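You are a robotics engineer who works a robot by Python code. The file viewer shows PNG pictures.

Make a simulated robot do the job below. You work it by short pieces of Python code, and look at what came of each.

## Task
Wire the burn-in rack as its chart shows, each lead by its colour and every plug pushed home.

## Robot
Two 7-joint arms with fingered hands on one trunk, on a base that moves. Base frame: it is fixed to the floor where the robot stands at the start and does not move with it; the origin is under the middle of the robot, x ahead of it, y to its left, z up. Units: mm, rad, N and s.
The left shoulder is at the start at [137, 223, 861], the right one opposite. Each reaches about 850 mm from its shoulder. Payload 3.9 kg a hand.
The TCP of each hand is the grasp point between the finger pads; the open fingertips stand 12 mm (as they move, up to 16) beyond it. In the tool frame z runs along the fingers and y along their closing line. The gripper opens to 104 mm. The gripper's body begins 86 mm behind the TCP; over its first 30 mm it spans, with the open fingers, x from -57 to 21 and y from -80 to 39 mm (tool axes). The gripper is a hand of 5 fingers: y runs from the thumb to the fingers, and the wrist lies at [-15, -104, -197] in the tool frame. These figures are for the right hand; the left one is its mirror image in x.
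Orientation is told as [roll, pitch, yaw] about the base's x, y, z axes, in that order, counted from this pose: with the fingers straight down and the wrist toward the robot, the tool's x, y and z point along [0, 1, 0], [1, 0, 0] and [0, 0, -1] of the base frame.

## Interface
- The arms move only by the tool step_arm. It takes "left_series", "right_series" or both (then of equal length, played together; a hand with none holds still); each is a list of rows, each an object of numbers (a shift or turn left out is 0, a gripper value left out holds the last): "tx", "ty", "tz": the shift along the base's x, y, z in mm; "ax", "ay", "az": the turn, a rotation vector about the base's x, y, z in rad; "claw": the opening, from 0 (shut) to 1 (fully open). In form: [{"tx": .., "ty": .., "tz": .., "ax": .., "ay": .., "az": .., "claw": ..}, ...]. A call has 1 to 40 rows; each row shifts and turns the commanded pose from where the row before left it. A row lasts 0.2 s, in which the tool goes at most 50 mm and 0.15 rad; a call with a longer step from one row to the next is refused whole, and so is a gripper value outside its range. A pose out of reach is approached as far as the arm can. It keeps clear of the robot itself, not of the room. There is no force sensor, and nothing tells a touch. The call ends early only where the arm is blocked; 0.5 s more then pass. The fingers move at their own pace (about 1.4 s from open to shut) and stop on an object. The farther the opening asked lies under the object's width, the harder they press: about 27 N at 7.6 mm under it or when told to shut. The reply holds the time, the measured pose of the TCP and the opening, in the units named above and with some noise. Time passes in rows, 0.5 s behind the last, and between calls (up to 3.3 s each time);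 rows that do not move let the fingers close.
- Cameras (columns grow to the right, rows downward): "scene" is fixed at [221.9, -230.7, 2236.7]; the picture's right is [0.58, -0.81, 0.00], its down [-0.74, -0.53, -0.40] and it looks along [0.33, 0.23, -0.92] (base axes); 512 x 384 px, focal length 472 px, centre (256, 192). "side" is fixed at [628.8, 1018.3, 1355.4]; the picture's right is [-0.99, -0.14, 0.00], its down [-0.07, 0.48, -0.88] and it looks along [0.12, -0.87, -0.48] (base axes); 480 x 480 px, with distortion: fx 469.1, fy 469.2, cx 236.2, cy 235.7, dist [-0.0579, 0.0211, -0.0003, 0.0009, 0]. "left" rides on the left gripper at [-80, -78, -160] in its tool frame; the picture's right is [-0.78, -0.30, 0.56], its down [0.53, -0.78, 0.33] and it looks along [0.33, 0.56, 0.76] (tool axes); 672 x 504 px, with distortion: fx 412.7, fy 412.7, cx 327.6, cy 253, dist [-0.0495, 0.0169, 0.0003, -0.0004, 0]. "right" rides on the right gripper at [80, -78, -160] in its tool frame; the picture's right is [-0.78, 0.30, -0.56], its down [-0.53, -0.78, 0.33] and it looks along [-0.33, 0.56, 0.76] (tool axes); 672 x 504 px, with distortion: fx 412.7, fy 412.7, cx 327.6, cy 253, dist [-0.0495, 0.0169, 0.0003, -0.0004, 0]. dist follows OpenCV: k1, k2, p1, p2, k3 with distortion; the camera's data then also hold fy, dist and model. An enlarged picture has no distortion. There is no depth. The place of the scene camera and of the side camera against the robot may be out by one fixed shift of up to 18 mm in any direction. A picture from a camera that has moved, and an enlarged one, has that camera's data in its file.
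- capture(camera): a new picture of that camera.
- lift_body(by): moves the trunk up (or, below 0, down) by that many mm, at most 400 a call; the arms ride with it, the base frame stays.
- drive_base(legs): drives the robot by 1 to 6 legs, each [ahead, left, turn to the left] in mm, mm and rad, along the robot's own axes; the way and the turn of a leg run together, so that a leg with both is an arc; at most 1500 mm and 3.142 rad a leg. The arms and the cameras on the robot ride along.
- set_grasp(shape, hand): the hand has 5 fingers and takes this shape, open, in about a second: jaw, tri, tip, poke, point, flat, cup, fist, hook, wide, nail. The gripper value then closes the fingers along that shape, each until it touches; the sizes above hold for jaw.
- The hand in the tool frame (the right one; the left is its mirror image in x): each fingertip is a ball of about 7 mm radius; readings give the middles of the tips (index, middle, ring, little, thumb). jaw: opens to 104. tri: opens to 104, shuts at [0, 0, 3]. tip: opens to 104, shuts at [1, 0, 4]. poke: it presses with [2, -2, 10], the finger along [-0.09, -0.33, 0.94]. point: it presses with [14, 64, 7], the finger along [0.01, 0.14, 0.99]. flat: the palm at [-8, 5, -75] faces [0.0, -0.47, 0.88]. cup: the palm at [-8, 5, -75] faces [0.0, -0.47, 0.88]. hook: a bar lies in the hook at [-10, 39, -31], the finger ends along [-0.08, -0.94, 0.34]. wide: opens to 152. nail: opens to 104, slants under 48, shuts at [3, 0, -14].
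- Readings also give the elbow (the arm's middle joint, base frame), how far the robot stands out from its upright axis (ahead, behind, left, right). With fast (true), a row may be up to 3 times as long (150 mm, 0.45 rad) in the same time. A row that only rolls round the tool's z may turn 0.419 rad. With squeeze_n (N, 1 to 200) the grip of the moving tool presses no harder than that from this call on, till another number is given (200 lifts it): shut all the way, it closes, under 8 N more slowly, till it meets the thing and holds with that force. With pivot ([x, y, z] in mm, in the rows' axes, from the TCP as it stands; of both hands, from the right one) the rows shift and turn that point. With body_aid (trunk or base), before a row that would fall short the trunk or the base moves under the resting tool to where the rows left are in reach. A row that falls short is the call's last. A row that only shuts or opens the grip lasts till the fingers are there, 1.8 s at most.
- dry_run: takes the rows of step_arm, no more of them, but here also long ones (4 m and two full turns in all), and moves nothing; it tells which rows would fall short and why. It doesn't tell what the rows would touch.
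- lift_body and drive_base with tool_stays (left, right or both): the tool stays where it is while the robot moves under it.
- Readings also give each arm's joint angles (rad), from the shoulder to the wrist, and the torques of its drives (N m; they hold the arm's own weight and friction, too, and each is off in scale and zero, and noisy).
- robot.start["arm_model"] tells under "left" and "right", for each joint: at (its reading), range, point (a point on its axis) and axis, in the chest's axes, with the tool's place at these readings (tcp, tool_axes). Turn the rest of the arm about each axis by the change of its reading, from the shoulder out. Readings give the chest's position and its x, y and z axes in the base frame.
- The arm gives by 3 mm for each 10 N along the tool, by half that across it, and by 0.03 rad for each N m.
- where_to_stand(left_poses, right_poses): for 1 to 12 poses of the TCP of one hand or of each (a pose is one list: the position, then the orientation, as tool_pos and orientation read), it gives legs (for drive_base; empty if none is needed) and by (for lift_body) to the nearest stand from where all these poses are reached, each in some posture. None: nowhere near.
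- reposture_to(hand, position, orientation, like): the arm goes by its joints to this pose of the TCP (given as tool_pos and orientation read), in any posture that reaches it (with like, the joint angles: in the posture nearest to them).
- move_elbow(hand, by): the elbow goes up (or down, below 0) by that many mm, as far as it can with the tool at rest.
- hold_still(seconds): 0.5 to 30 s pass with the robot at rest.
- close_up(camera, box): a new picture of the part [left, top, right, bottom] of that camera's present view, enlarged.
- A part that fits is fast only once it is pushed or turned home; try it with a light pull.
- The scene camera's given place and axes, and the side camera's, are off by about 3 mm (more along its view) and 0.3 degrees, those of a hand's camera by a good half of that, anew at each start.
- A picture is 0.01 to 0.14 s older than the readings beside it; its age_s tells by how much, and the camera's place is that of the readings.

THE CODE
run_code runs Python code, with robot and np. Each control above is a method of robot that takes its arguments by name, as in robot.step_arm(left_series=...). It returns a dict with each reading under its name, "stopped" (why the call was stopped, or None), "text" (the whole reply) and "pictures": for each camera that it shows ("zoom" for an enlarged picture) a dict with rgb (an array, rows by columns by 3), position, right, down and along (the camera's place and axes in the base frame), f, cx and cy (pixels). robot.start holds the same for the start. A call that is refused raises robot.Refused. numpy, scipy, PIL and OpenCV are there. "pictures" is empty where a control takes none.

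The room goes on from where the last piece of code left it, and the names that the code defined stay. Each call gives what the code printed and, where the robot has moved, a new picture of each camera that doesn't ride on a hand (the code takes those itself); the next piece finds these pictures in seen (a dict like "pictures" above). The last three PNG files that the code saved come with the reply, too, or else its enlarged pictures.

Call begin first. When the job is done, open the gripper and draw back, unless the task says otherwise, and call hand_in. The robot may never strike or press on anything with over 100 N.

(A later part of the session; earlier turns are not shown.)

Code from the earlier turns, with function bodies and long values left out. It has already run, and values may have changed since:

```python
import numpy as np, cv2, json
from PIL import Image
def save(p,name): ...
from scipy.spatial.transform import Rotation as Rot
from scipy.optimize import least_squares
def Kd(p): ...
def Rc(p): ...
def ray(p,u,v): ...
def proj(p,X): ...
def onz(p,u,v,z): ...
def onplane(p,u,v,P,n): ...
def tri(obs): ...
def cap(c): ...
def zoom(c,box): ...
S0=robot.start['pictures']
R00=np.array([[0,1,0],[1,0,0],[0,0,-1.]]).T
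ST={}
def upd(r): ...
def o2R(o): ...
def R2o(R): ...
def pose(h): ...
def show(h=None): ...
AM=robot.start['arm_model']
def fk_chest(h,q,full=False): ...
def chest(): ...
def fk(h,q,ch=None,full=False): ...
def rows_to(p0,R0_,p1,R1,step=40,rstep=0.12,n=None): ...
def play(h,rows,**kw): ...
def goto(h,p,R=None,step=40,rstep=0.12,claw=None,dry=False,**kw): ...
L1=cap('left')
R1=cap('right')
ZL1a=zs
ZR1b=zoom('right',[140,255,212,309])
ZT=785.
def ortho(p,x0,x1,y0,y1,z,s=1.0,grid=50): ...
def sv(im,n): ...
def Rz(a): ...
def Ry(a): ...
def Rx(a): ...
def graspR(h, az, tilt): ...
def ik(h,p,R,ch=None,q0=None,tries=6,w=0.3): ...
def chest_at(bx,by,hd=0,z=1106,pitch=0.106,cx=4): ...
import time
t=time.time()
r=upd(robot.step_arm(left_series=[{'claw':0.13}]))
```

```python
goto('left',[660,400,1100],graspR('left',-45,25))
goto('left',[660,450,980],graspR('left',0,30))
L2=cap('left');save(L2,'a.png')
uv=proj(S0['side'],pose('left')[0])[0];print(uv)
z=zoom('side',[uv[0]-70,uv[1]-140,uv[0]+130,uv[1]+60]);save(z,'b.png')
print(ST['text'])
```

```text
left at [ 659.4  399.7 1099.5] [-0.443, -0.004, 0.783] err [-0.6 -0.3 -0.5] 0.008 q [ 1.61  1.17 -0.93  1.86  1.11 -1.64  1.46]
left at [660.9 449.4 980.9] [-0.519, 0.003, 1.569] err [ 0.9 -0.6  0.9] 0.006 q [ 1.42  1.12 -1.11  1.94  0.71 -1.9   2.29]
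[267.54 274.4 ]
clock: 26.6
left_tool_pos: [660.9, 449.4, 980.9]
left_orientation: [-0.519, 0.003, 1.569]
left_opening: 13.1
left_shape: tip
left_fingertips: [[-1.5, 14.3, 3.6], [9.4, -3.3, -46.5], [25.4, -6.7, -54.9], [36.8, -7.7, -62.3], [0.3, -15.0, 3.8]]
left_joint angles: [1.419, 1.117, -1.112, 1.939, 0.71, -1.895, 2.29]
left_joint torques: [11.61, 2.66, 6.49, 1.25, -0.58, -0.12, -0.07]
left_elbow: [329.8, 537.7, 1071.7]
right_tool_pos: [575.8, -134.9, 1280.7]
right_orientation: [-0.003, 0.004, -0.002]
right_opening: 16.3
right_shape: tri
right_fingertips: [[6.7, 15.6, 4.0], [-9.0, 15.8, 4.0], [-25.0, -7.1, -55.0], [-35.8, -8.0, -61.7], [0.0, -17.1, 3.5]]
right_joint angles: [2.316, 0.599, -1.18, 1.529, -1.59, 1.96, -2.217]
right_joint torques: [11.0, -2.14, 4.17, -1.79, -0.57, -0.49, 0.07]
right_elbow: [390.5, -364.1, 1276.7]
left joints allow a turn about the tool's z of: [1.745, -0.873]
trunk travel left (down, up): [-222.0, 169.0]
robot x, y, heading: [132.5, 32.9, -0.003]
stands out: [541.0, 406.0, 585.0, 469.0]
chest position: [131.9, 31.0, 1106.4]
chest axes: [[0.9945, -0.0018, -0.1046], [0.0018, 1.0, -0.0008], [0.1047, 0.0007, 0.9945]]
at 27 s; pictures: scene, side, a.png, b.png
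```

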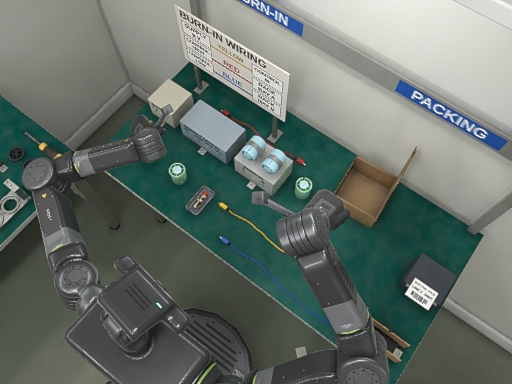

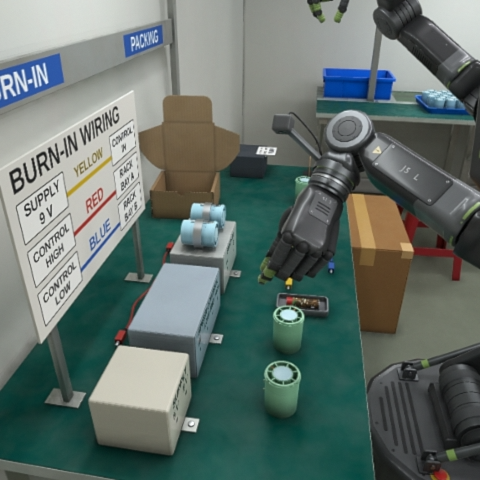

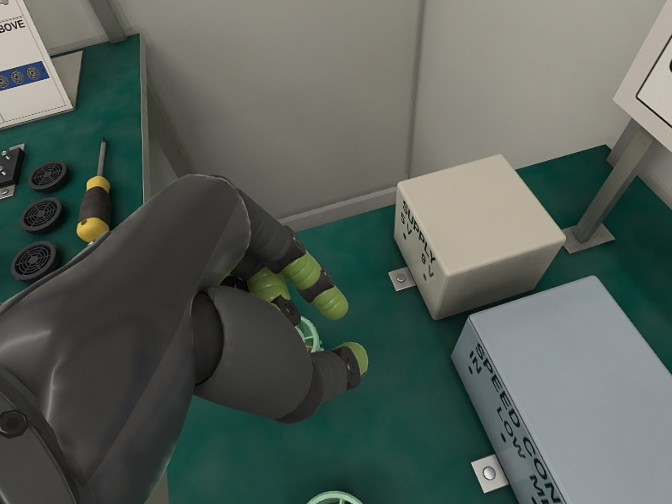

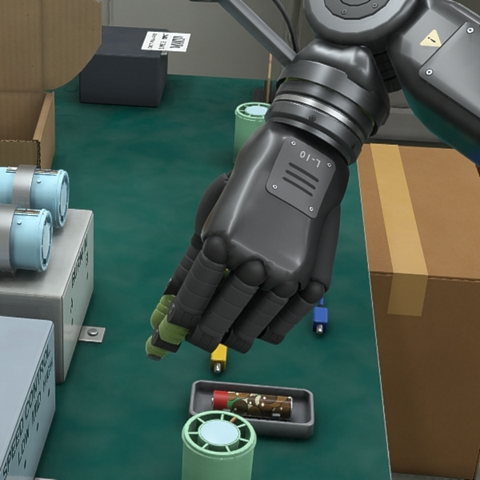

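```python
def planeview(p,P,e1,e2,r1,r2,s=3,grid=10):
    # picture on the plane through P; e1 to the right, e2 up
    a=np.arange(r1[0],r1[1],1/s);b=np.arange(r2[1],r2[0],-1/s)
    A,B=np.meshgrid(a,b);X=np.array(P)+A.reshape(-1,1)*np.array(e1)+B.reshape(-1,1)*np.array(e2)
    K,d=Kd(p);Xc=(X-p['position'])@Rc(p);x=Xc[:,0]/Xc[:,2];y=Xc[:,1]/Xc[:,2];q=x*x+y*y
    k=1+d[0]*q+d[1]*q**2
    xd=x*k+2*d[2]*x*y+d[3]*(q+2*x*x);yd=y*k+d[2]*(q+2*y*y)+2*d[3]*x*y
    u=K[0,0]*xd+K[0,2];v=K[1,1]*yd+K[1,2]
    im=cv2.remap(np.asarray(p['rgb']).astype(np.uint8),u.reshape(A.shape).astype(np.float32),v.reshape(A.shape).astype(np.float32),cv2.INTER_CUBIC)
    if grid:
        ov=im.copy()
        ga=np.arange(np.ceil(r1[0]/grid)*grid,r1[1],grid);gb=np.arange(np.ceil(r2[0]/grid)*grid,r2[1],grid)
        for g in ga: c=int(round((g-r1[0])*s));cv2.line(ov,(c,0),(c,im.shape[0]),(255,0,255) if g==0 else (255,255,255),1)
        for g in gb: c=int(round((r2[1]-g)*s));cv2.line(ov,(0,c),(im.shape[1],c),(255,0,255) if g==0 else (255,255,255),1)
        im=cv2.addWeighted(ov,0.3,im,0.7,0)
        for g in ga: cv2.putText(im,str(int(g)),(int((g-r1[0])*s),10),0,0.33,(255,255,0),1)
        for g in gb: cv2.putText(im,str(int(g)),(0,int((r2[1]-g)*s)),0,0.33,(255,255,0),1)
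    return im
def zoomat(c,X,w,ref=None):
    ref=ref or cap(c);H,W=np.asarray(ref['rgb']).shape[:2];uv=proj(ref,X)[0];h=w*H/W
    l=np.clip(uv[0]-w/2,0,W-w);t=np.clip(uv[1]-h/2,0,H-h)
    return zoom(c,[round(l),round(t),round(l)+w,round(t)+round(h)])
goto('left',[640,450,1120],Rx(22.5)@graspR('left',0,30))
p,R=pose('left');Rp=R@graspR('left',0,30).T
z=zoomat('side',p+Rp@[-40,0,40],180,S0['side'])
sv(planeview(z,p+Rp@[0,20,0],Rp@[-1,0,0],Rp@[0,0,1],(-40,140),(-30,140),4),'a.png')
tips=np.array(ST['left_fingertips']);print((Rp.T@R@tips.T).T)
```

```text
left at [ 640.4  451.3 1120. ] [-0.52, -0.391, 1.573] err [0.4 1.3 0. ] 0.005 q [ 2.31  1.   -1.94  1.97  0.83 -2.01  2.27]
[[  3.1   14.3   -2.37]
 [-31.39  -3.3   35.57]
 [-49.45  -6.7   34.84]
 [-63.02  -7.7   35.55]
 [  1.64 -15.    -3.44]]
at 28 s; pictures: scene, side, a.png
```

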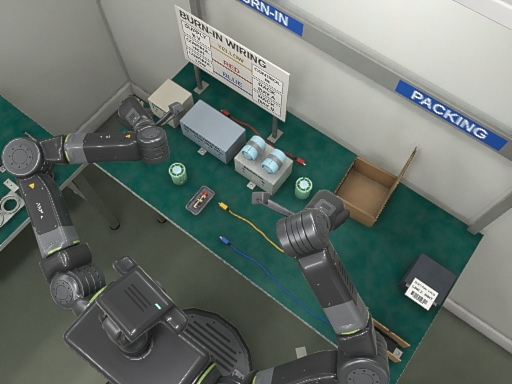

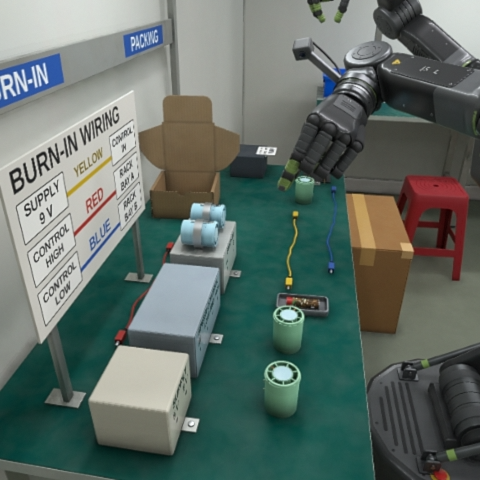

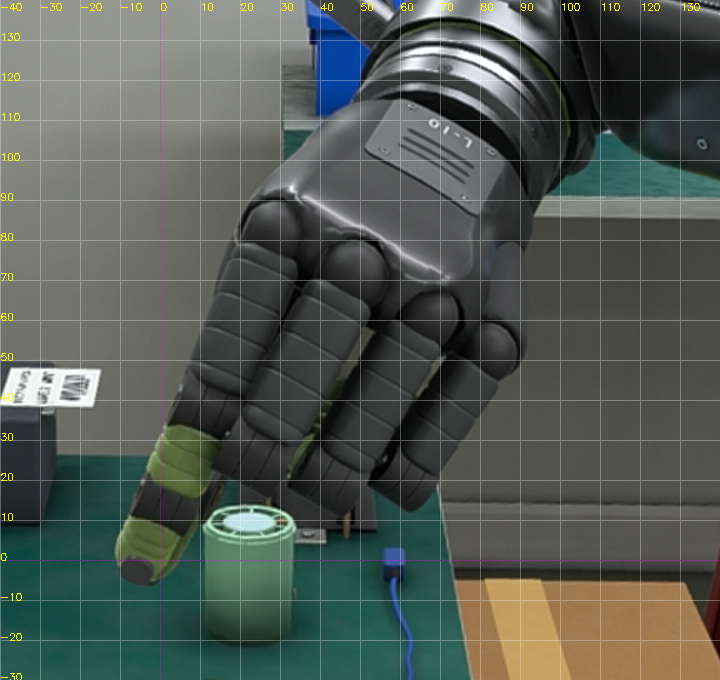

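```python
goto('left',[620,470,980],graspR('left',-10,40))
for i in range(5):
    upd(robot.hold_still(seconds=0.5));c=cap('left');p,R=pose('left')
    print(p,ST['left_orientation'],c['position'],np.round(c['along'],4).tolist(),R.T@(c['position']-p))
L3=cap('left');save(L3,'a.png')
save(zoomat('left',[766,560,823],130,L3),'b.png')
save(zoomat('left',[762,420,823],160,L3),'c.png')
```

```text
left at [618.7 469.8 979.9] [-0.697, 0.001, 1.396] err [-1.3 -0.2 -0.1] 0.002 q [ 2.06  1.46 -1.92  2.19  0.72 -1.45  2.42]
[618.9 469.7 979.8] [-0.697, 0.001, 1.396] [ 564.5  400.5 1153.4] [0.327, 0.507, -0.7975] [ -79.54  -77.78 -159.72]
[618.9 469.6 979.9] [-0.697, 0.001, 1.396] [ 564.6  400.5 1153.5] [0.3271, 0.507, -0.7975] [ -79.6   -77.66 -159.66]
[618.9 469.6 979.9] [-0.697, 0.001, 1.396] [ 564.6  400.5 1153.5] [0.3271, 0.507, -0.7975] [ -79.6   -77.66 -159.66]
[618.9 469.6 979.9] [-0.697, 0.001, 1.396] [ 564.6  400.5 1153.5] [0.3271, 0.507, -0.7975] [ -79.6   -77.66 -159.66]
[618.9 469.7 979.9] [-0.697, 0.001, 1.396] [ 564.5  400.5 1153.5] [0.3271, 0.507, -0.7975] [ -79.54  -77.78 -159.72]
at 32 s; pictures: scene, side, a.png, b.png, c.png
```

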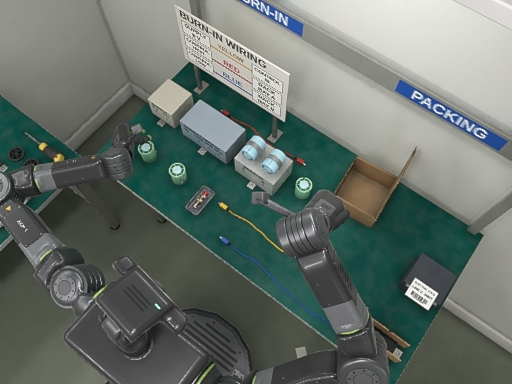

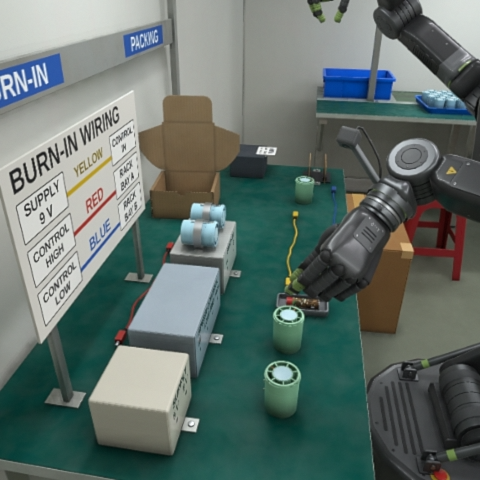

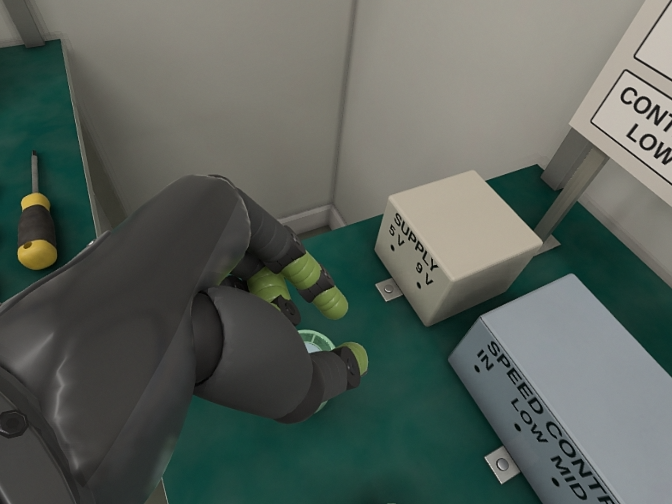

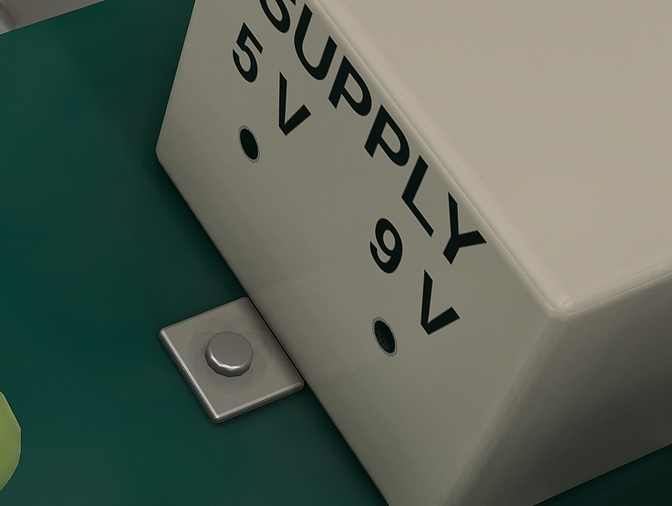

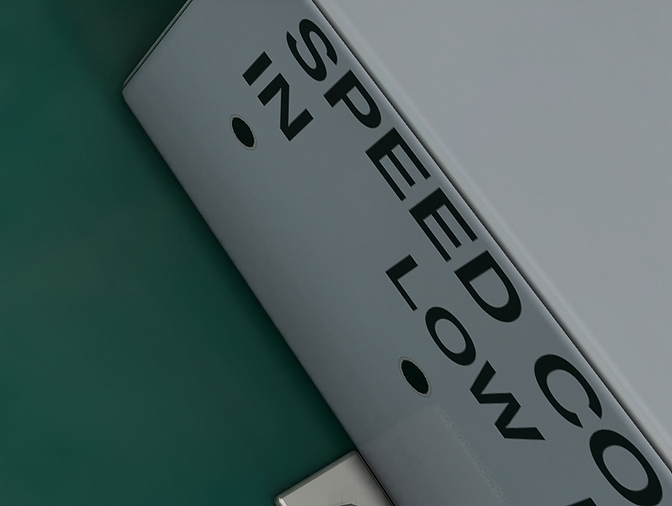

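```python
H={}
H['9V']=tri([(ZL1a,149,444),(L3,418,285)]);H['IN']=tri([(ZL1a,263,383),(L3,477,369)]);H['LOW']=tri([(ZL1a,334,344),(L3,518,427)]);H['MID']=tri([(ZL1a,395,311),(L3,555,482)])
print(H)
H={k:v[0] for k,v in H.items()}
H['A']=np.array([756.06,199.85,823.64]);H['B']=np.array([754.51,120.13,822.5])
H['HIGH']=onplane(ZL1a,459,276,H['MID'],[1,-0.021,0]);H['5V']=onplane(L3,393,247,H['9V'],[1,-0.021,0])
print(H)
def findhole(z,X,rad=8,dbg=None):
    uv=proj(z,X)[0];g=cv2.cvtColor(np.asarray(z['rgb']).astype(np.uint8),cv2.COLOR_RGB2GRAY).astype(float)
    g=cv2.GaussianBlur(g,(0,0),1.0)
    s=z['f']/np.dot(np.array(X)-z['position'],z['along']);r=int(rad*s)
    u0,v0=int(uv[0]),int(uv[1])
    if u0-r<0 or v0-r<0 or u0+r>=g.shape[1] or v0+r>=g.shape[0]: return None
    w=g[v0-r:v0+r,u0-r:u0+r];bg=np.median(w);lo=np.percentile(w,0.5)
    if lo>0.6*bg: return None
    n,lab,st,cen=cv2.connectedComponentsWithStats((w<(bg+lo)/2).astype(np.uint8))
    d=(np.array(X)-z['position']);d/=np.linalg.norm(d);area=np.pi*(2.8*s)**2*abs(d[0])
    best=None
    for i in range(1,n):
        x,y,ww,hh,a=st[i]
        if x==0 or y==0 or x+ww==w.shape[1] or y+hh==w.shape[0]: continue
        if not 0.5<a/area<1.7: continue
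        pts=np.argwhere(lab==i)[:,::-1].astype(float);ev=np.linalg.eigvalsh(np.cov(pts.T))
        fill=a/(4*np.pi*np.sqrt(ev.prod()))
        if fill<0.95: continue
        e=np.linalg.norm(cen[i]+[u0-r,v0-r]-uv)/s
        if best is None or e<best[0]: best=(e,cen[i]+[u0-r,v0-r],a/area)
    return best
OBS=[]
def meta(p): return {a:b for a,b in p.items() if a!='rgb'}
def survey(c,tag,names=None):
    ref=cap(c);out=[]
    for k,X in H.items():
        if names and k not in names: continue
        uv=proj(ref,X)[0];hh,ww=np.asarray(ref['rgb']).shape[:2]
        if np.dot(X-ref['position'],ref['along'])<50 or not(12<uv[0]<ww-12 and 12<uv[1]<hh-12): continue
        z=zoomat(c,X,112 if ww>600 else 84,ref);b=findhole(z,X)
        if b: OBS.append((c,tag,k,meta(z),b[1]));out.append((k,round(b[0],1),round(b[2],2)))
    print(c,tag,out);return ref
survey('left',0)
views=[([640,420,900],-20,35),([620,330,940],-50,30),([600,250,980],-90,20),([640,170,900],-60,30),([660,90,900],-20,30),([660,250,900],0,30),([640,300,960],10,45)]
for i,(p,az,t) in enumerate(views):
    goto('left',p,graspR('left',az,t));survey('left',i+1)
```

```text
{'9V': (array([769.8 , 545.13, 810.97]), array([0.2, 0.2])), 'IN': (array([762.86, 447.57, 819.8 ]), array([0.04, 0.04])), 'LOW': (array([761.62, 393.6 , 820.34]), array([0.15, 0.15])), 'MID': (array([760.41, 349.69, 819.66]), array([0.09, 0.09]))}
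{'9V': array([769.8 , 545.13, 810.97]), 'IN': array([762.86, 447.57, 819.8 ]), 'LOW': array([761.62, 393.6 , 820.34]), 'MID': array([760.41, 349.69, 819.66]), 'A': array([756.06, 199.85, 823.64]), 'B': array([754.51, 120.13, 822.5 ]), 'HIGH': array([759.48, 305.49, 819.56]), '5V': array([770.84, 594.93, 814.2 ])}
left 0 [('9V', np.float64(0.8), np.float64(1.51)), ('IN', np.float64(0.2), np.float64(1.48)), ('LOW', np.float64(0.3), np.float64(1.61)), ('5V', np.float64(1.1), np.float64(1.47))]
left at [640.9 419.5 899.5] [-0.613, 0.004, 1.224] err [ 0.9 -0.5 -0.5] 0.005 q [ 1.9   1.31 -2.02  2.13  0.61 -1.29  2.49]
left 1 [('9V', np.float64(2.9), np.float64(1.51)), ('IN', np.float64(1.0), np.float64(1.4)), ('LOW', np.float64(0.7), np.float64(1.48)), ('MID', np.float64(0.8), np.float64(1.59)), ('5V', np.float64(1.9), np.float64(1.49))]
left at [620.5 328.4 942.4] [-0.527, -0.006, 0.696] err [ 0.5 -1.6  2.4] 0.007 q [ 1.98  1.34 -1.93  2.24  0.84 -1.1   1.98]
left 2 [('IN', np.float64(0.7), np.float64(1.34)), ('LOW', np.float64(0.9), np.float64(1.34)), ('MID', np.float64(0.6), np.float64(1.36)), ('A', np.float64(2.9), np.float64(1.59)), ('HIGH', np.float64(0.7), np.float64(1.4)), ('5V', np.float64(2.0), np.float64(1.56))]
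left at [602.6 251.5 981.1] [-0.346, 0.001, 0.001] err [2.6 1.5 1.1] 0.003 q [ 2.13  1.22 -1.92  2.14  1.37 -0.93  1.13]
left 3 [('A', np.float64(4.5), np.float64(1.4)), ('B', np.float64(5.2), np.float64(1.48))]
left at [637.2 170.1 897.7] [-0.529, 0.003, 0.522] err [-2.8  0.1 -2.3] 0.006 q [ 1.82  0.88 -1.92  2.19  0.68 -1.16  2.29]
left 4 [('IN', np.float64(0.7), np.float64(1.56)), ('LOW', np.float64(0.7), np.float64(1.48)), ('A', np.float64(1.3), np.float64(1.34)), ('B', np.float64(1.2), np.float64(1.41))]
left at [659.9  90.1 898.8] [-0.515, -0.004, 1.223] err [-0.1  0.1 -1.2] 0.01 q [ 1.73  0.28 -1.78  1.83  0.92 -1.85  2.91]
left 5 [('IN', np.float64(1.5), np.float64(1.31)), ('LOW', np.float64(1.2), np.float64(1.39)), ('MID', np.float64(1.5), np.float64(1.37)), ('A', np.float64(1.4), np.float64(1.35)), ('B', np.float64(1.6), np.float64(1.38)), ('HIGH', np.float64(1.8), np.float64(1.34)), ('5V', np.float64(6.5), np.float64(1.38))]
left at [661.1 248.7 900.9] [-0.529, 0.004, 1.57] err [ 1.1 -1.3  0.9] 0.007 q [ 1.73  0.62 -1.78  1.92  0.94 -1.91  3.  ]
left 6 [('IN', np.float64(1.1), np.float64(1.36)), ('LOW', np.float64(0.8), np.float64(1.35)), ('MID', np.float64(0.8), np.float64(1.22)), ('A', np.float64(1.2), np.float64(1.58)), ('HIGH', np.float64(0.8), np.float64(1.39)), ('5V', np.float64(5.2), np.float64(1.49))]
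left at [654.5 264.1 916.1] [-0.592, 0.0, 1.613] err [ 14.5 -35.9 -43.9] 0.234 q [ 1.67  0.67 -1.68  1.98  0.85 -2.01  3.01]
left 7 [('9V', np.float64(4.5), np.float64(1.49)), ('IN', np.float64(0.7), np.float64(1.34)), ('LOW', np.float64(0.5), np.float64(1.34)), ('MID', np.float64(0.9), np.float64(1.25)), ('A', np.float64(1.1), np.float64(1.63)), ('HIGH', np.float64(0.9), np.float64(1.4)), ('5V', np.float64(2.9), np.float64(1.48))]
at 43 s; pictures: scene, side, 129_zoom.png, 130_zoom.png, 131_zoom.png
```

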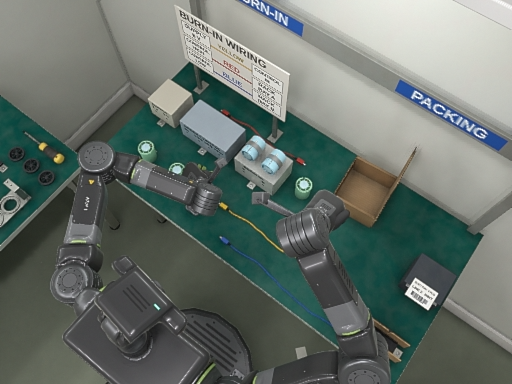

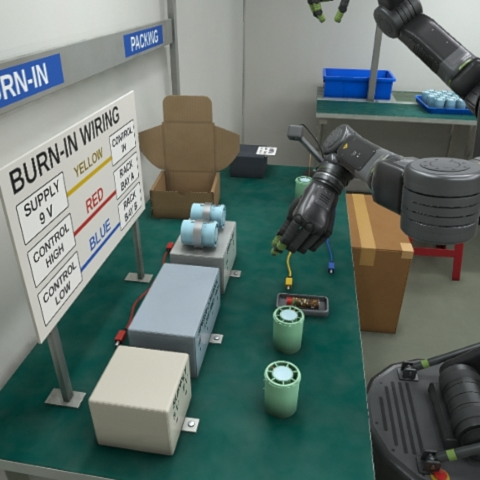

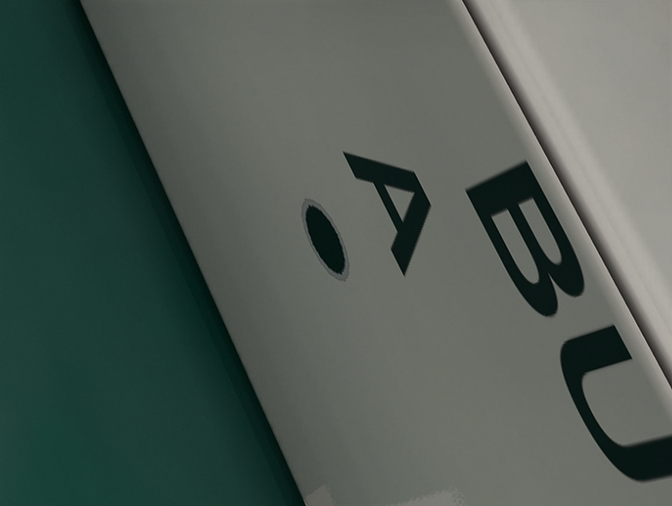

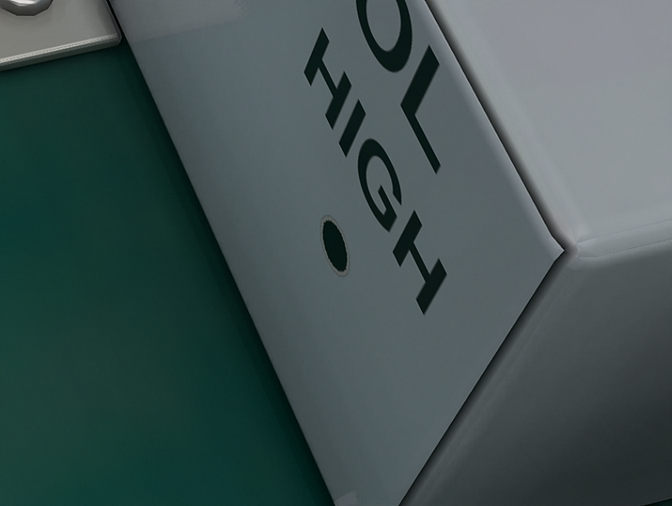

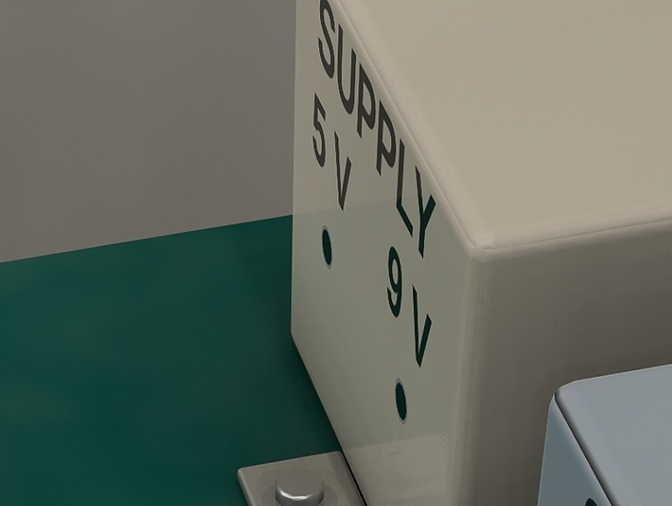

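```python
CAL={}
def corr(p,c,x=None):
    x=CAL.get(c) if x is None else x
    if x is None: return p
    q=dict(p);R=Rc(p);q['position']=np.array(p['position'])+R@x[:3];R2=R@Rot.from_rotvec(x[3:6]/1000).as_matrix()
    q['right'],q['down'],q['along']=R2[:,0],R2[:,1],R2[:,2];return q
def bundle(cams,verbose=True):
    names=list(H);obs=[o for o in OBS if o[0] in cams];vs=sorted(set((o[0],o[1]) for o in obs),key=str)
    nH=3*len(names);nC=6*len(cams)
    def f(x):
        res=[]
        for c,t,k,z,uv in obs:
            X=x[3*names.index(k):][:3];xc=x[nH+6*cams.index(c):][:6];xv=x[nH+nC+6*vs.index((c,t)):][:6]
            q=corr(z,c,xc+xv);Xc=(X-q['position'])@Rc(q)
            res+=list((np.array([Xc[0]/Xc[2]*z['f']+z['cx'],Xc[1]/Xc[2]*z['f']+z['cy']])-uv)*Xc[2]/z['f']/0.1)
        for i,c in enumerate(cams):
            xc=x[nH+6*i:][:6];res+=list(xc[:3]/(2 if c in('left','right') else 12))+list(xc[3:]/(3 if c in('left','right') else 5))
        for i,(c,t) in enumerate(vs):
            xv=x[nH+nC+6*i:][:6];s=1 if c in('left','right') else 0.01;res+=list(xv[:3]/(0.4*s))+list(xv[3:]/(1.5*s))
        return np.array(res)
    x0=np.r_[np.concatenate([H[k] for k in names]),np.zeros(nC+6*len(vs))]
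    s=least_squares(f,x0,loss='soft_l1');x=s.x
    cov=np.linalg.inv(s.jac.T@s.jac);sd=np.sqrt(np.diag(cov))
    for i,k in enumerate(names): H[k]=x[3*i:3*i+3];print(k,H[k],sd[3*i:3*i+3])
    for i,c in enumerate(cams): CAL[c]=x[nH+6*i:][:6];print(c,CAL[c],sd[nH+6*i:][:6])
    for i,v in enumerate(vs): print(v,x[nH+nC+6*i:][:6])
    r=s.fun[:2*len(obs)]*0.1;print('rms',r.std(),'max',abs(r).max())
for k in H:
    o=[(z,*uv) for c,t,kk,z,uv in OBS if kk==k];print(k,*tri(o))
bundle(['left'])
```

```text
9V [766.11 541.72 819.08] [0.56 0.65 0.26]
IN [762.77 447.83 820.42] [0.3  0.56 0.55 1.03 0.76 0.54 0.83]
LOW [761.39 393.83 820.46] [0.25 0.48 0.61 1.   0.77 0.41 0.79]
MID [760.19 350.01 820.61] [0.34 0.57 0.58 0.14 0.95]
A [755.77 200.08 823.63] [2.31 4.79 1.07 1.09 0.72 0.75]
B [752.06 119.93 827.74] [3.54 2.49 1.55]
HIGH [758.86 305.84 820.89] [0.59 0.51 0.11 0.91]
5V [766.11 590.71 820.7 ] [0.33 0.61 0.44 0.35 0.63 1.24]
9V [765.72 540.59 819.24] [1.13 1.1  2.15]
IN [763.13 447.29 819.65] [0.94 0.89 2.  ]
LOW [761.7  393.23 819.79] [0.86 0.84 1.95]
MID [760.53 349.2  819.91] [0.81 0.83 1.92]
A [756.49 200.17 820.51] [0.76 0.85 1.9 ]
B [754.13 120.24 821.19] [0.83 0.89 1.95]
HIGH [759.31 305.14 820.13] [0.77 0.83 1.9 ]
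5V [766.99 590.76 819.14] [1.24 1.29 2.24]
left [ 0.69 -0.06  0.18 -1.92 -0.39  0.93] [0.8  1.21 1.68 2.04 2.1  1.85]
('left', 0) [ 0.01 -0.1   0.05  0.84  0.19  0.33]
('left', 1) [ 0.02  0.15  0.08 -1.28  0.09 -0.14]
('left', 2) [ 0.44 -0.23 -0.01  1.48  0.38 -1.55]
('left', 3) [ -0.11   0.29   0.25 -12.1   -1.35   0.32]
('left', 4) [-0.15 -0.11 -0.8   0.39 -0.29 -1.08]
('left', 5) [ 0.45  0.12  0.05  0.07  0.6  -0.1 ]
('left', 6) [ 0.01 -0.2   0.67 -0.98  0.88  0.71]
('left', 7) [-0.84  0.08 -1.02  0.71 -0.9   1.79]
rms 0.030182020340396905 max 0.14003238961386888
at 43 s; pictures: none, as the robot has not moved
```

```python
AZ=-1.56;NRM=Rz(AZ)@[1,0,0];LAT=Rz(AZ)@[0,1,0]
qa=[1.7,0.6,-1.8,1.9,0.8,-1.6,2.4];qb=[1.7,0.6,-1.8,1.9,0.8-np.pi,1.6,2.4-np.pi]
for (bx,by) in [(132,33),(132,-100),(170,-150)]:
    ch=chest_at(bx,by);print('base',bx,by)
    for n,p,az in [('pickY',(622,-137,795),-90),('9V',H['9V']-[15,0,0],AZ),('pick2',(700,230,795),-90),('IN',H['IN']-[15,0,0],AZ),('A',H['A']-[15,0,0],AZ),('B',H['B']-[15,0,0],AZ)]:
        for q0 in (qa,qb):
            q,e,m=ik('left',np.array(p),graspR('left',az,30),ch,q0=q0);print('  ',n,q,round(e,1),round(m,2),fk('left',q,ch,True)[2][3])
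```

```text
base 132 33
   pickY [ 1.08  0.09 -1.33  1.6   0.38 -1.18  1.64] 0.0 0.49 [446.33 266.7  920.97]
   pickY [ 1.45  0.1  -1.77  1.6  -2.59  0.99 -1.09] 0.0 0.27 [ 491.76  268.75 1026.35]
   9V [ 1.26  1.01 -1.32  1.37  0.56 -1.28  2.26] 0.0 0.72 [ 348.99  523.09 1029.42]
   9V [ 1.54  1.02 -1.75  1.37 -2.44  1.19 -0.75] 0.0 0.42 [ 359.68  524.   1072.59]
   pick2 [ 1.11  0.96 -1.24  1.66  1.14 -0.66  0.9 ] 0.0 0.85 [348.56 512.69 997.67]
   pick2 [ 1.31  0.98 -1.52  1.66 -1.96  0.54 -2.15] 0.0 0.85 [ 359.32  516.63 1031.82]
   IN [ 1.28  0.9  -1.37  1.52  0.53 -1.49  2.41] 0.0 0.52 [ 376.35  500.75 1022.6 ]
   IN [ 1.61  0.89 -1.86  1.52 -2.42  1.36 -0.55] 0.0 0.44 [ 392.16  499.14 1082.92]
   A [ 1.13  0.32 -1.14  1.47  0.22 -1.96  2.48] 0.0 0.05 [448.29 340.28 944.91]
   A [ 1.76  0.29 -2.08  1.47 -2.11  1.57 -0.13] 0.0 0.44 [ 491.04  333.44 1118.96]
   B [ 1.1   0.08 -1.08  1.31  0.07 -2.01  2.46] 0.0 0.0 [454.   263.82 933.01]
   B [ 1.71  0.09 -2.02  1.31 -2.07  1.64 -0.12] 0.0 0.37 [ 500.57  267.56 1105.24]
base 132 -100
   pickY [ 1.    0.47 -1.24  1.89  0.47 -1.11  1.53] 0.0 0.62 [411.55 255.86 920.22]
   pickY [ 1.24  0.52 -1.52  1.89 -2.63  1.   -1.38] 0.0 0.23 [440.37 266.95 978.17]
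   9V [ 1.23  1.04 -1.22  0.99  0.67 -0.98  1.93] 0.0 0.95 [ 340.34  395.93 1030.65]
   9V [ 1.47  1.06 -1.66  0.99 -2.31  0.89 -1.1 ] 0.0 0.55 [ 347.39  398.15 1064.15]
   pick2 [ 1.08  1.13 -1.19  1.46  1.7  -0.62  0.27] 0.0 1.06 [ 307.    410.91 1019.74]
   pick2 [ 0.99  1.11 -1.06  1.46 -1.5   0.67 -2.86] 0.0 0.14 [ 304.    408.45 1007.23]
   IN [ 1.2   1.04 -1.22  1.3   0.56 -1.21  2.16] 0.0 0.8 [ 337.82  395.83 1024.63]
   IN [ 1.51  1.06 -1.71  1.3  -2.43  1.11 -0.84] 0.0 0.43 [ 348.21  398.36 1069.84]
   A [ 1.11  0.65 -1.12  1.59  0.33 -1.78  2.41] 0.0 0.23 [407.65 306.86 965.23]
   A [ 1.71  0.66 -2.    1.59 -2.31  1.5  -0.3 ] 0.0 0.51 [ 443.48  308.21 1103.24]
   B [ 1.18  0.48 -1.22  1.55  0.34 -1.89  2.53] 0.0 0.12 [439.55 258.02 966.81]
   B [ 1.75  0.44 -2.07  1.55 -2.19  1.55 -0.17] 0.0 0.46 [ 475.93  247.31 1116.81]
base 170 -150
   pickY [ 1.02  0.68 -1.32  2.08  0.47 -1.07  1.63] 0.0 0.43 [426.49 263.22 943.95]
   pickY [ 1.05  0.68 -1.35  2.08 -2.68  1.06 -1.49] 0.0 0.19 [429.21 264.31 949.09]
   9V [ 1.24  1.15 -1.29  0.98  0.78 -0.87  1.87] 0.0 0.95 [ 348.98  364.74 1043.3 ]
   9V [ 1.41  1.16 -1.58  0.99 -2.28  0.82 -1.21] 0.0 0.58 [ 353.38  365.82 1062.45]
   pick2 [ 1.    1.27 -1.16  1.49  1.89 -0.61  0.08] 0.0 0.97 [ 305.28  380.31 1036.34]
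   pick2 [ 0.54  1.1  -0.44  1.49 -1.56  0.87 -3.  ] 0.1 0.0 [293.15 360.56 966.89]
   IN [ 1.3   1.2  -1.43  1.35  0.66 -1.08  2.18] 0.0 0.82 [ 340.25  370.65 1054.06]
   IN [ 1.41  1.2  -1.59  1.35 -2.45  1.05 -0.92] 0.0 0.41 [ 343.46  370.94 1066.26]
   A [ 1.08  0.85 -1.14  1.76  0.39 -1.74  2.45] 0.0 0.27 [406.67 306.63 980.67]
   A [ 1.68  0.86 -1.95  1.76 -2.41  1.52 -0.34] 0.0 0.46 [ 438.88  308.62 1095.07]
   B [ 1.14  0.67 -1.23  1.75  0.39 -1.89  2.56] 0.0 0.12 [445.05 262.51 972.09]
   B [ 1.76  0.64 -2.07  1.75 -2.27  1.58 -0.15] 0.0 0.43 [ 484.54  253.09 1116.1 ]
at 43 s; pictures: none, as the robot has not moved
```

```python
goto('left',[650,250,950],graspR('left',-45,30))
goto('right',[520,-350,1180],o2R([0,0,0]))
r=upd(robot.drive_base(legs=[[0,-120,0]]));print(ST['robot x, y, heading'])
goto('left',[622,-100,900],graspR('left',-90,30),claw=0.35)
upd(robot.hold_still(seconds=0.5))
La=cap('left');save(La,'a.png')
Za=corr(zoomat('left',[622,-137,792],112,La),'left');save(Za,'b.png')
```

```text
left at [650.2 249.9 949.9] [-0.523, -0.003, 0.782] err [ 0.2 -0.1 -0.1] 0.005 q [ 1.78  1.03 -1.68  2.18  0.81 -1.38  2.21]
right at [ 517.5 -351.2 1178.3] [0.001, 0.002, -0.002] err [-2.5 -1.2 -1.7] 0.003 q [ 2.28  1.33 -1.31  1.89 -1.51  1.79 -2.57]
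[128.9, -87.7, -0.003]
left at [ 621.8 -100.7  899.7] [-0.524, -0.001, 0.003] err [-0.2 -0.7 -0.3] 0.003 q [ 1.66  0.61 -1.71  2.02  0.79 -0.96  1.87]
at 52 s; pictures: scene, side, a.png, b.png
```

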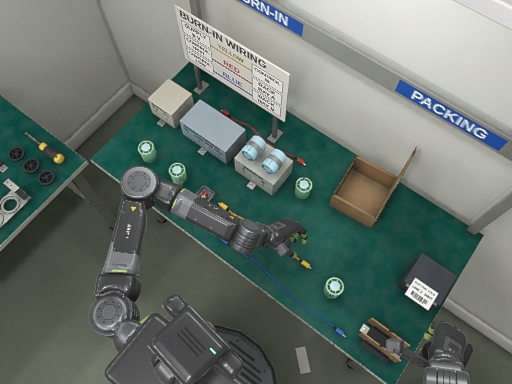

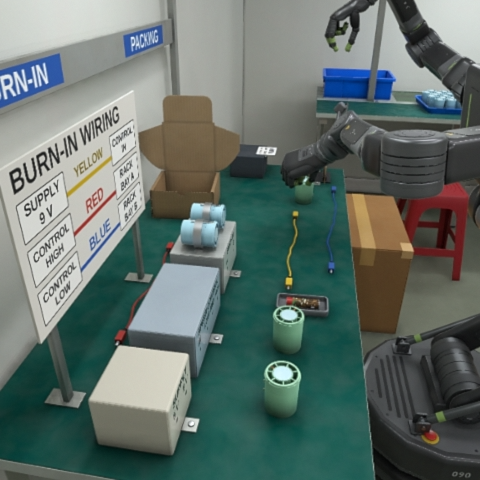

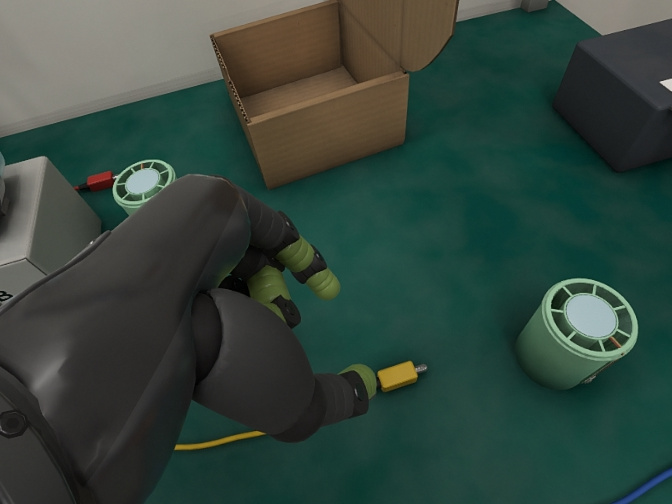

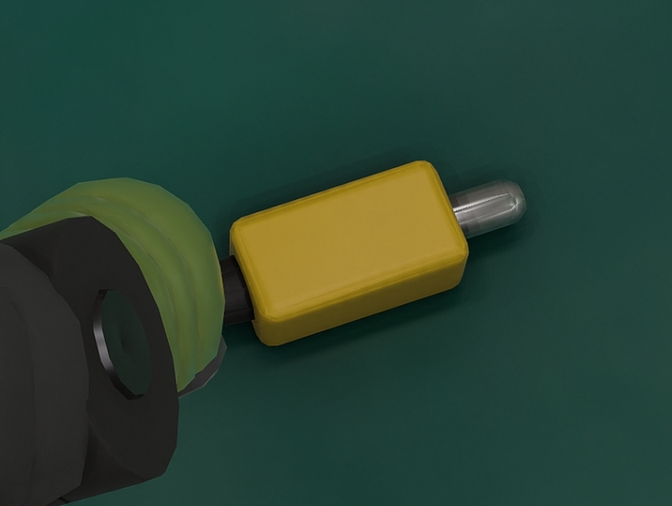

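```python
from scipy.spatial import ConvexHull
def cmask(z,col):
    im=cv2.GaussianBlur(np.asarray(z['rgb']).astype(np.float32),(0,0),1.0)+1;r,g,b=im[...,0],im[...,1],im[...,2]
    if col=='y': m=(r>1.05*g)&(g>1.7*b)&(r>35)
    if col=='r': m=(r>1.7*g)&(r>1.7*b)&(r>25)
    if col=='b': m=(b>1.35*g)&(b>1.5*r)&(b>25)
    return cv2.morphologyEx(m.astype(np.uint8),cv2.MORPH_OPEN,np.ones((3,3),np.uint8))
def bodymask(z,col,X):
    m=cmask(z,col);s=z['f']/np.dot(np.array(X)-z['position'],z['along']);k=max(3,int(5*s)|1)
    core=cv2.morphologyEx(m,cv2.MORPH_OPEN,cv2.getStructuringElement(cv2.MORPH_ELLIPSE,(k,k)))
    n,lab,st,cen=cv2.connectedComponentsWithStats(core);uv=proj(z,X)[0]
    if n<2: return None
    i=1+np.argmin(np.linalg.norm(cen[1:]-uv,axis=1));k2=max(3,int(2.5*s)|1)
    return m&cv2.dilate((lab==i).astype(np.uint8),cv2.getStructuringElement(cv2.MORPH_ELLIPSE,(k2,k2)))
def contour(m):
    c=max(cv2.findContours(m,cv2.RETR_EXTERNAL,cv2.CHAIN_APPROX_NONE)[0],key=len)[:,0].astype(float);return c[::max(1,len(c)//150)]
DIM=[25,13,12,1.5]
PH=np.linspace(0,2*np.pi,360,endpoint=False);DIRS=np.stack([np.cos(PH),np.sin(PH)],1)
SG=np.array([[a,b,c] for a in(-1,1) for b in(-1,1) for c in(-1,1)])
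def pp(z,X):
    Xc=(np.atleast_2d(X)-z['position'])@Rc(z);return Xc[:,:2]/Xc[:,2:]*z['f']+[z['cx'],z['cy']],z['f']/Xc[:,2]
def sdist(z,pts,C,R,dim):
    uv,s=pp(z,C+(SG*(np.array(dim[:3])/2-dim[3]))@R.T)
    hull=uv[ConvexHull(uv).vertices];e=np.roll(hull,-1,0)-hull;nn=np.stack([e[:,1],-e[:,0]],1);nn/=np.linalg.norm(nn,axis=1)[:,None]
    D=np.r_[DIRS,nn];h=(uv@D.T+(s*dim[3])[:,None]).max(0)
    return ((pts@D.T-h).max(1)+0.5)/s.mean()
def drawplug(z,C,R,dim=None,im=None,pin=10):
    dim=dim or DIM;im=np.asarray(z['rgb']).astype(np.uint8).copy() if im is None else im
    uv,s=pp(z,C+(SG*(np.array(dim[:3])/2-dim[3]))@R.T)
    P=np.concatenate([u+DIRS[::10]*k*dim[3] for u,k in zip(uv,s)]);P=P[ConvexHull(P).vertices]
    cv2.polylines(im,[(P*16).astype(np.int32)],True,(255,0,255),1,cv2.LINE_AA,4)
    t=np.linspace(0,2*np.pi,24)
    for a,rr in ((dim[0]/2,2.75),(dim[0]/2+pin-1.5,2.75),(dim[0]/2+pin,1.5)):
        uv,_=pp(z,C+np.stack([a+0*t,rr*np.cos(t),rr*np.sin(t)],1)@R.T);cv2.polylines(im,[(uv*16).astype(np.int32)],True,(0,255,255),1,cv2.LINE_AA,4)
    return im
Zs=[Za]
for p,az,t in [([640,-60,870],-70,30),([610,-110,860],-120,30)]:
    goto('left',p,graspR('left',az,t));upd(robot.hold_still(seconds=0.5))
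    Zs.append(corr(zoomat('left',[622,-137,792],112),'left'))
Zs.append(ZR1b)
cs=[contour(bodymask(z,'y',[622,-137,792])) for z in Zs]
def f(x): return np.concatenate([sdist(z,c,x[:3],Rz(x[3]),x[4:8]) for z,c in zip(Zs[:3],cs)])
s=least_squares(f,[622,-137,792,-90,25,13,12,1.5],loss='cauchy',f_scale=0.2);print(s.x,np.median(abs(s.fun)))
for z,n in zip(Zs,'abc'): sv(drawplug(z,s.x[:3],Rz(s.x[3]),list(s.x[4:8])),n+'.png')
```

```text
left at [639.8 -60.5 872.2] [-0.524, 0.002, 0.345] err [-0.2 -0.5  2.2] 0.005 q [ 1.58  0.61 -1.72  2.05  0.61 -1.22  2.19]
left at [ 609.3 -108.5  858.8] [-0.524, -0.004, -0.527] err [-0.7  1.5 -1.2] 0.005 q [ 1.79  0.58 -2.    1.8   1.41 -0.38  0.99]
[ 624.21 -141.92  774.89  -91.18   26.81   13.35   13.79    2.  ] 0.81597616852853
at 56 s; pictures: scene, side, a.png, b.png, c.png
```

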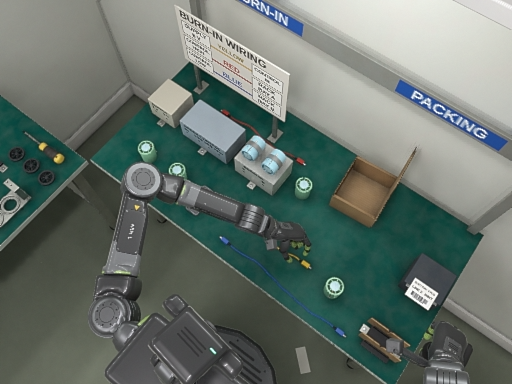

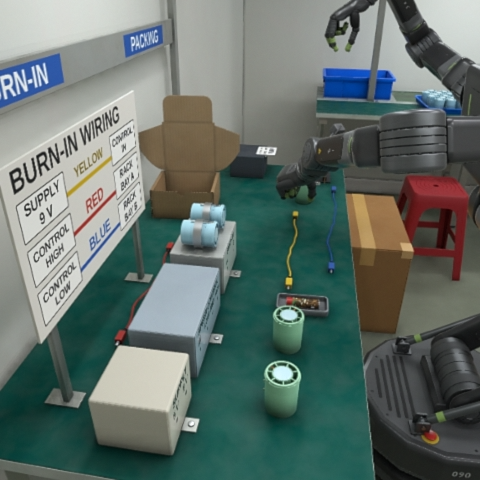

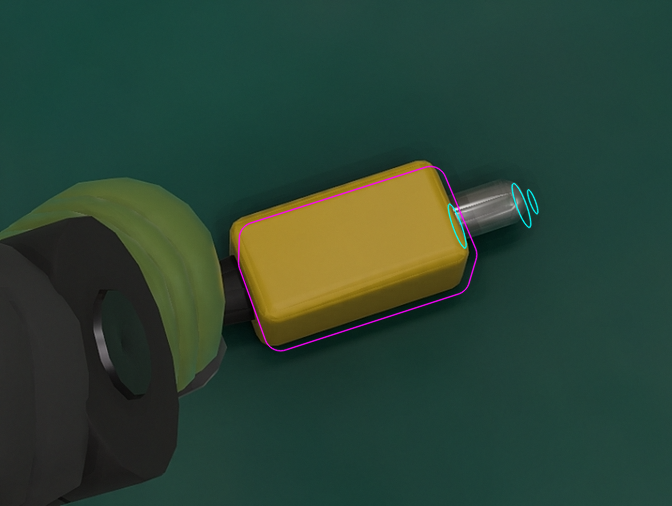

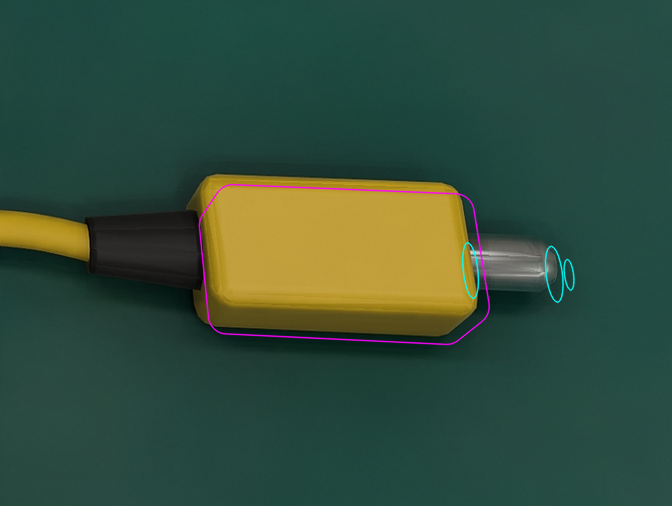

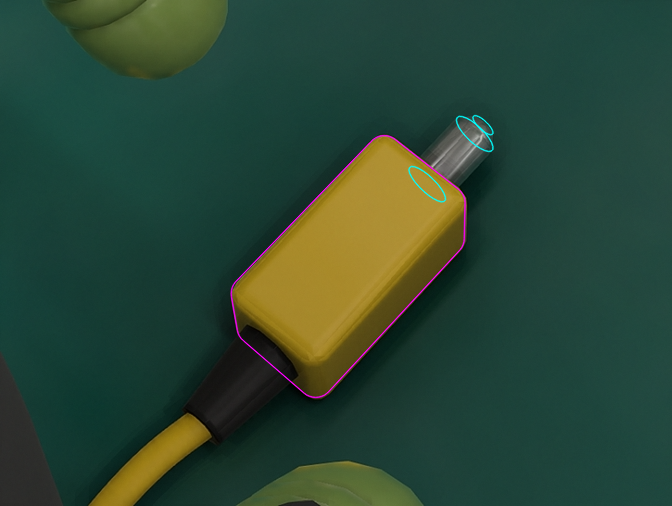

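```python
def f(x):
    r=[sdist(z,c,x[:3]+Rc(z)[:,:2]@x[8+2*i:10+2*i],Rz(x[3]),x[4:8])/0.3 for i,(z,c) in enumerate(zip(Zs,cs))]
    return np.concatenate(r+[x[8:14]/0.7,x[14:16]/2.5])
s=least_squares(f,[622,-137,792,-90,25,13,12,1.5]+[0]*8,loss='soft_l1');print(s.x,np.median(abs(s.fun))*.3)
s=least_squares(f,s.x,loss='cauchy');print(s.x,np.median(abs(s.fun))*.3)
for i,(z,n) in enumerate(zip(Zs,'abc')): sv(drawplug(z,s.x[:3]+Rc(z)[:,:2]@s.x[8+2*i:10+2*i],Rz(s.x[3]),list(s.x[4:8])),n+'.png')
for z in Zs: print(z['position'],z['along'])
```

```text
[ 623.62 -140.35  780.11  -90.9    26.14   13.66   11.69    1.93    0.17   -0.26   -0.5    -0.43    1.03    0.34   -0.37   -3.51] 0.051009422786932324
[ 622.71 -139.68  783.66  -90.9    26.03   13.23   12.74    2.01    0.17   -0.19   -0.9    -0.54    0.7     0.95   -0.27   -2.92] 0.04731481986237612
[ 543.35  -91.99 1079.22] [ 0.56 -0.09 -0.83]
[ 563.68  -76.97 1050.02] [ 0.55  0.1  -0.83]
[ 546.11  -60.97 1036.92] [ 0.44 -0.36 -0.82]
[ 367.6  -85.7 1440. ] [ 0.55 -0.33 -0.76]
at 56 s; pictures: a.png, b.png, c.png
```

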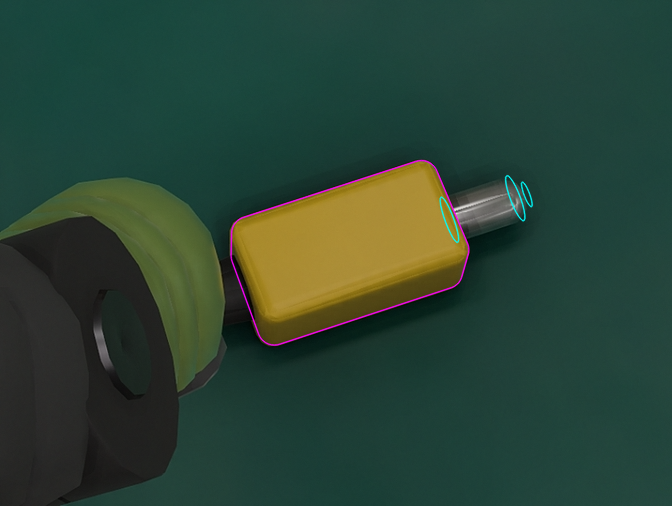

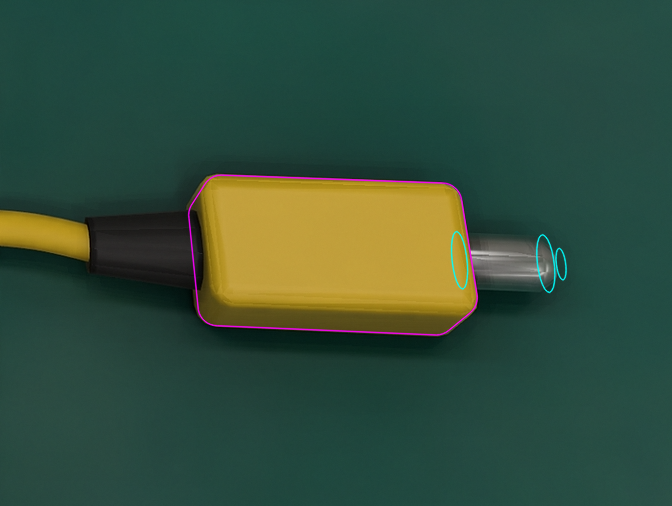

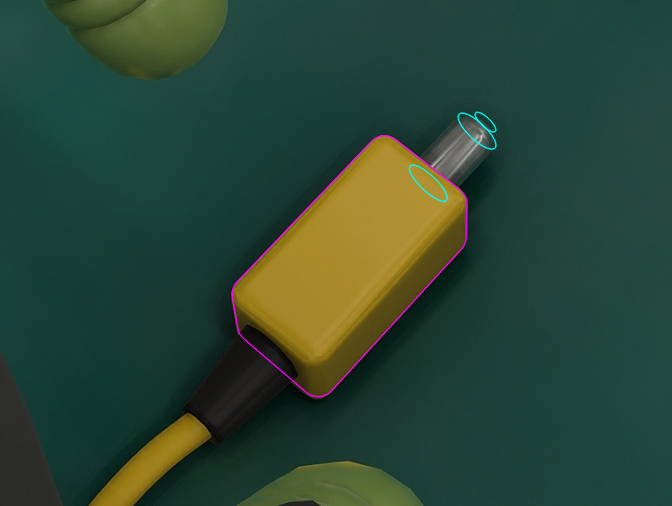

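```python
DIM=[26,13,13,2.0]
goto('left',[680,-120,830],graspR('left',-90,30),claw=0.28)
goto('left',[680,-120,803],graspR('left',-90,30),step=15)
upd(robot.hold_still(seconds=0.5))
def lowtip(h):
    p,R=pose(h);t=np.array(ST[h+'_fingertips'])[[0,4]];return p+t@R.T
z0=pose('left')[0][2];print(z0,lowtip('left'))
for i in range(1,13):
    play('left',[{'tz':-1.5}]);p,R=pose('left')
    print(round(z0-1.5*i,1),p,lowtip('left')[:,2]-7,np.array(ST['left_joint torques']),ST['left_orientation'])
    if p[2]-(z0-1.5*i)>1.8: break
```

```text
left at [ 680.  -120.6  829.4] [-0.527, 0.002, 0.005] err [ 0.  -0.6 -0.6] 0.006 q [ 1.56  0.47 -1.79  1.71  0.72 -0.77  1.84]
left at [ 679.3 -119.7  803.9] [-0.521, -0.003, -0.003] err [-0.7  0.3  0.9] 0.005 q [ 1.5   0.47 -1.8   1.68  0.66 -0.74  1.84]
804.0 [[ 701.91 -121.61  800.28]
 [ 656.2  -121.15  801.69]]
802.5 [ 678.8 -120.2  800.7] [789.98 791.39] [15.36 -0.29  7.41  1.73 -0.46  0.22  0.  ] [-0.521, -0.003, -0.003]
801.0 [ 679.4 -119.2  800. ] [789.28 790.69] [15.86 -0.06  6.55  1.16 -0.37  0.3  -0.01] [-0.523, -0.003, -0.003]
799.5 [ 681.4 -118.4  797.7] [786.98 788.39] [15.35  0.81  6.88  1.44 -0.44  0.31 -0.04] [-0.521, -0.003, -0.003]
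798.0 [ 680.2 -118.8  797.5] [786.78 788.19] [15.24  0.11  7.09  1.39 -0.52  0.41  0.03] [-0.521, -0.003, -0.003]
796.5 [ 679.8 -118.8  794.5] [783.78 785.19] [15.44 -0.16  7.34  1.25 -0.45  0.35  0.  ] [-0.521, -0.003, -0.003]
795.0 [ 680.1 -118.3  793. ] [782.28 783.69] [15.66 -0.41  6.85  1.27 -0.5   0.29 -0.01] [-0.521, -0.003, -0.003]
793.5 [ 681.2 -118.6  793.6] [782.88 784.29] [15.66 -0.01  6.93  1.36 -0.43  0.27 -0.01] [-0.521, -0.003, -0.003]
792.0 [ 681.1 -117.8  793.3] [782.58 784.22] [14.09  0.82  6.26  1.17 -0.37  0.23 -0.09] [-0.523, -0.003, -0.003]
790.5 [ 679.8 -119.1  790.6] [782.86 784.04] [14.33 -0.23  5.66  1.26 -0.12  0.08 -0.19] [-0.523, -0.003, -0.003]
789.0 [ 682.4 -118.6  792.8] [781.42 782.66] [10.76  0.19  3.35  1.82  0.08 -0.15 -0.3 ] [-0.523, -0.003, -0.003]
at 65 s; pictures: scene, side
```

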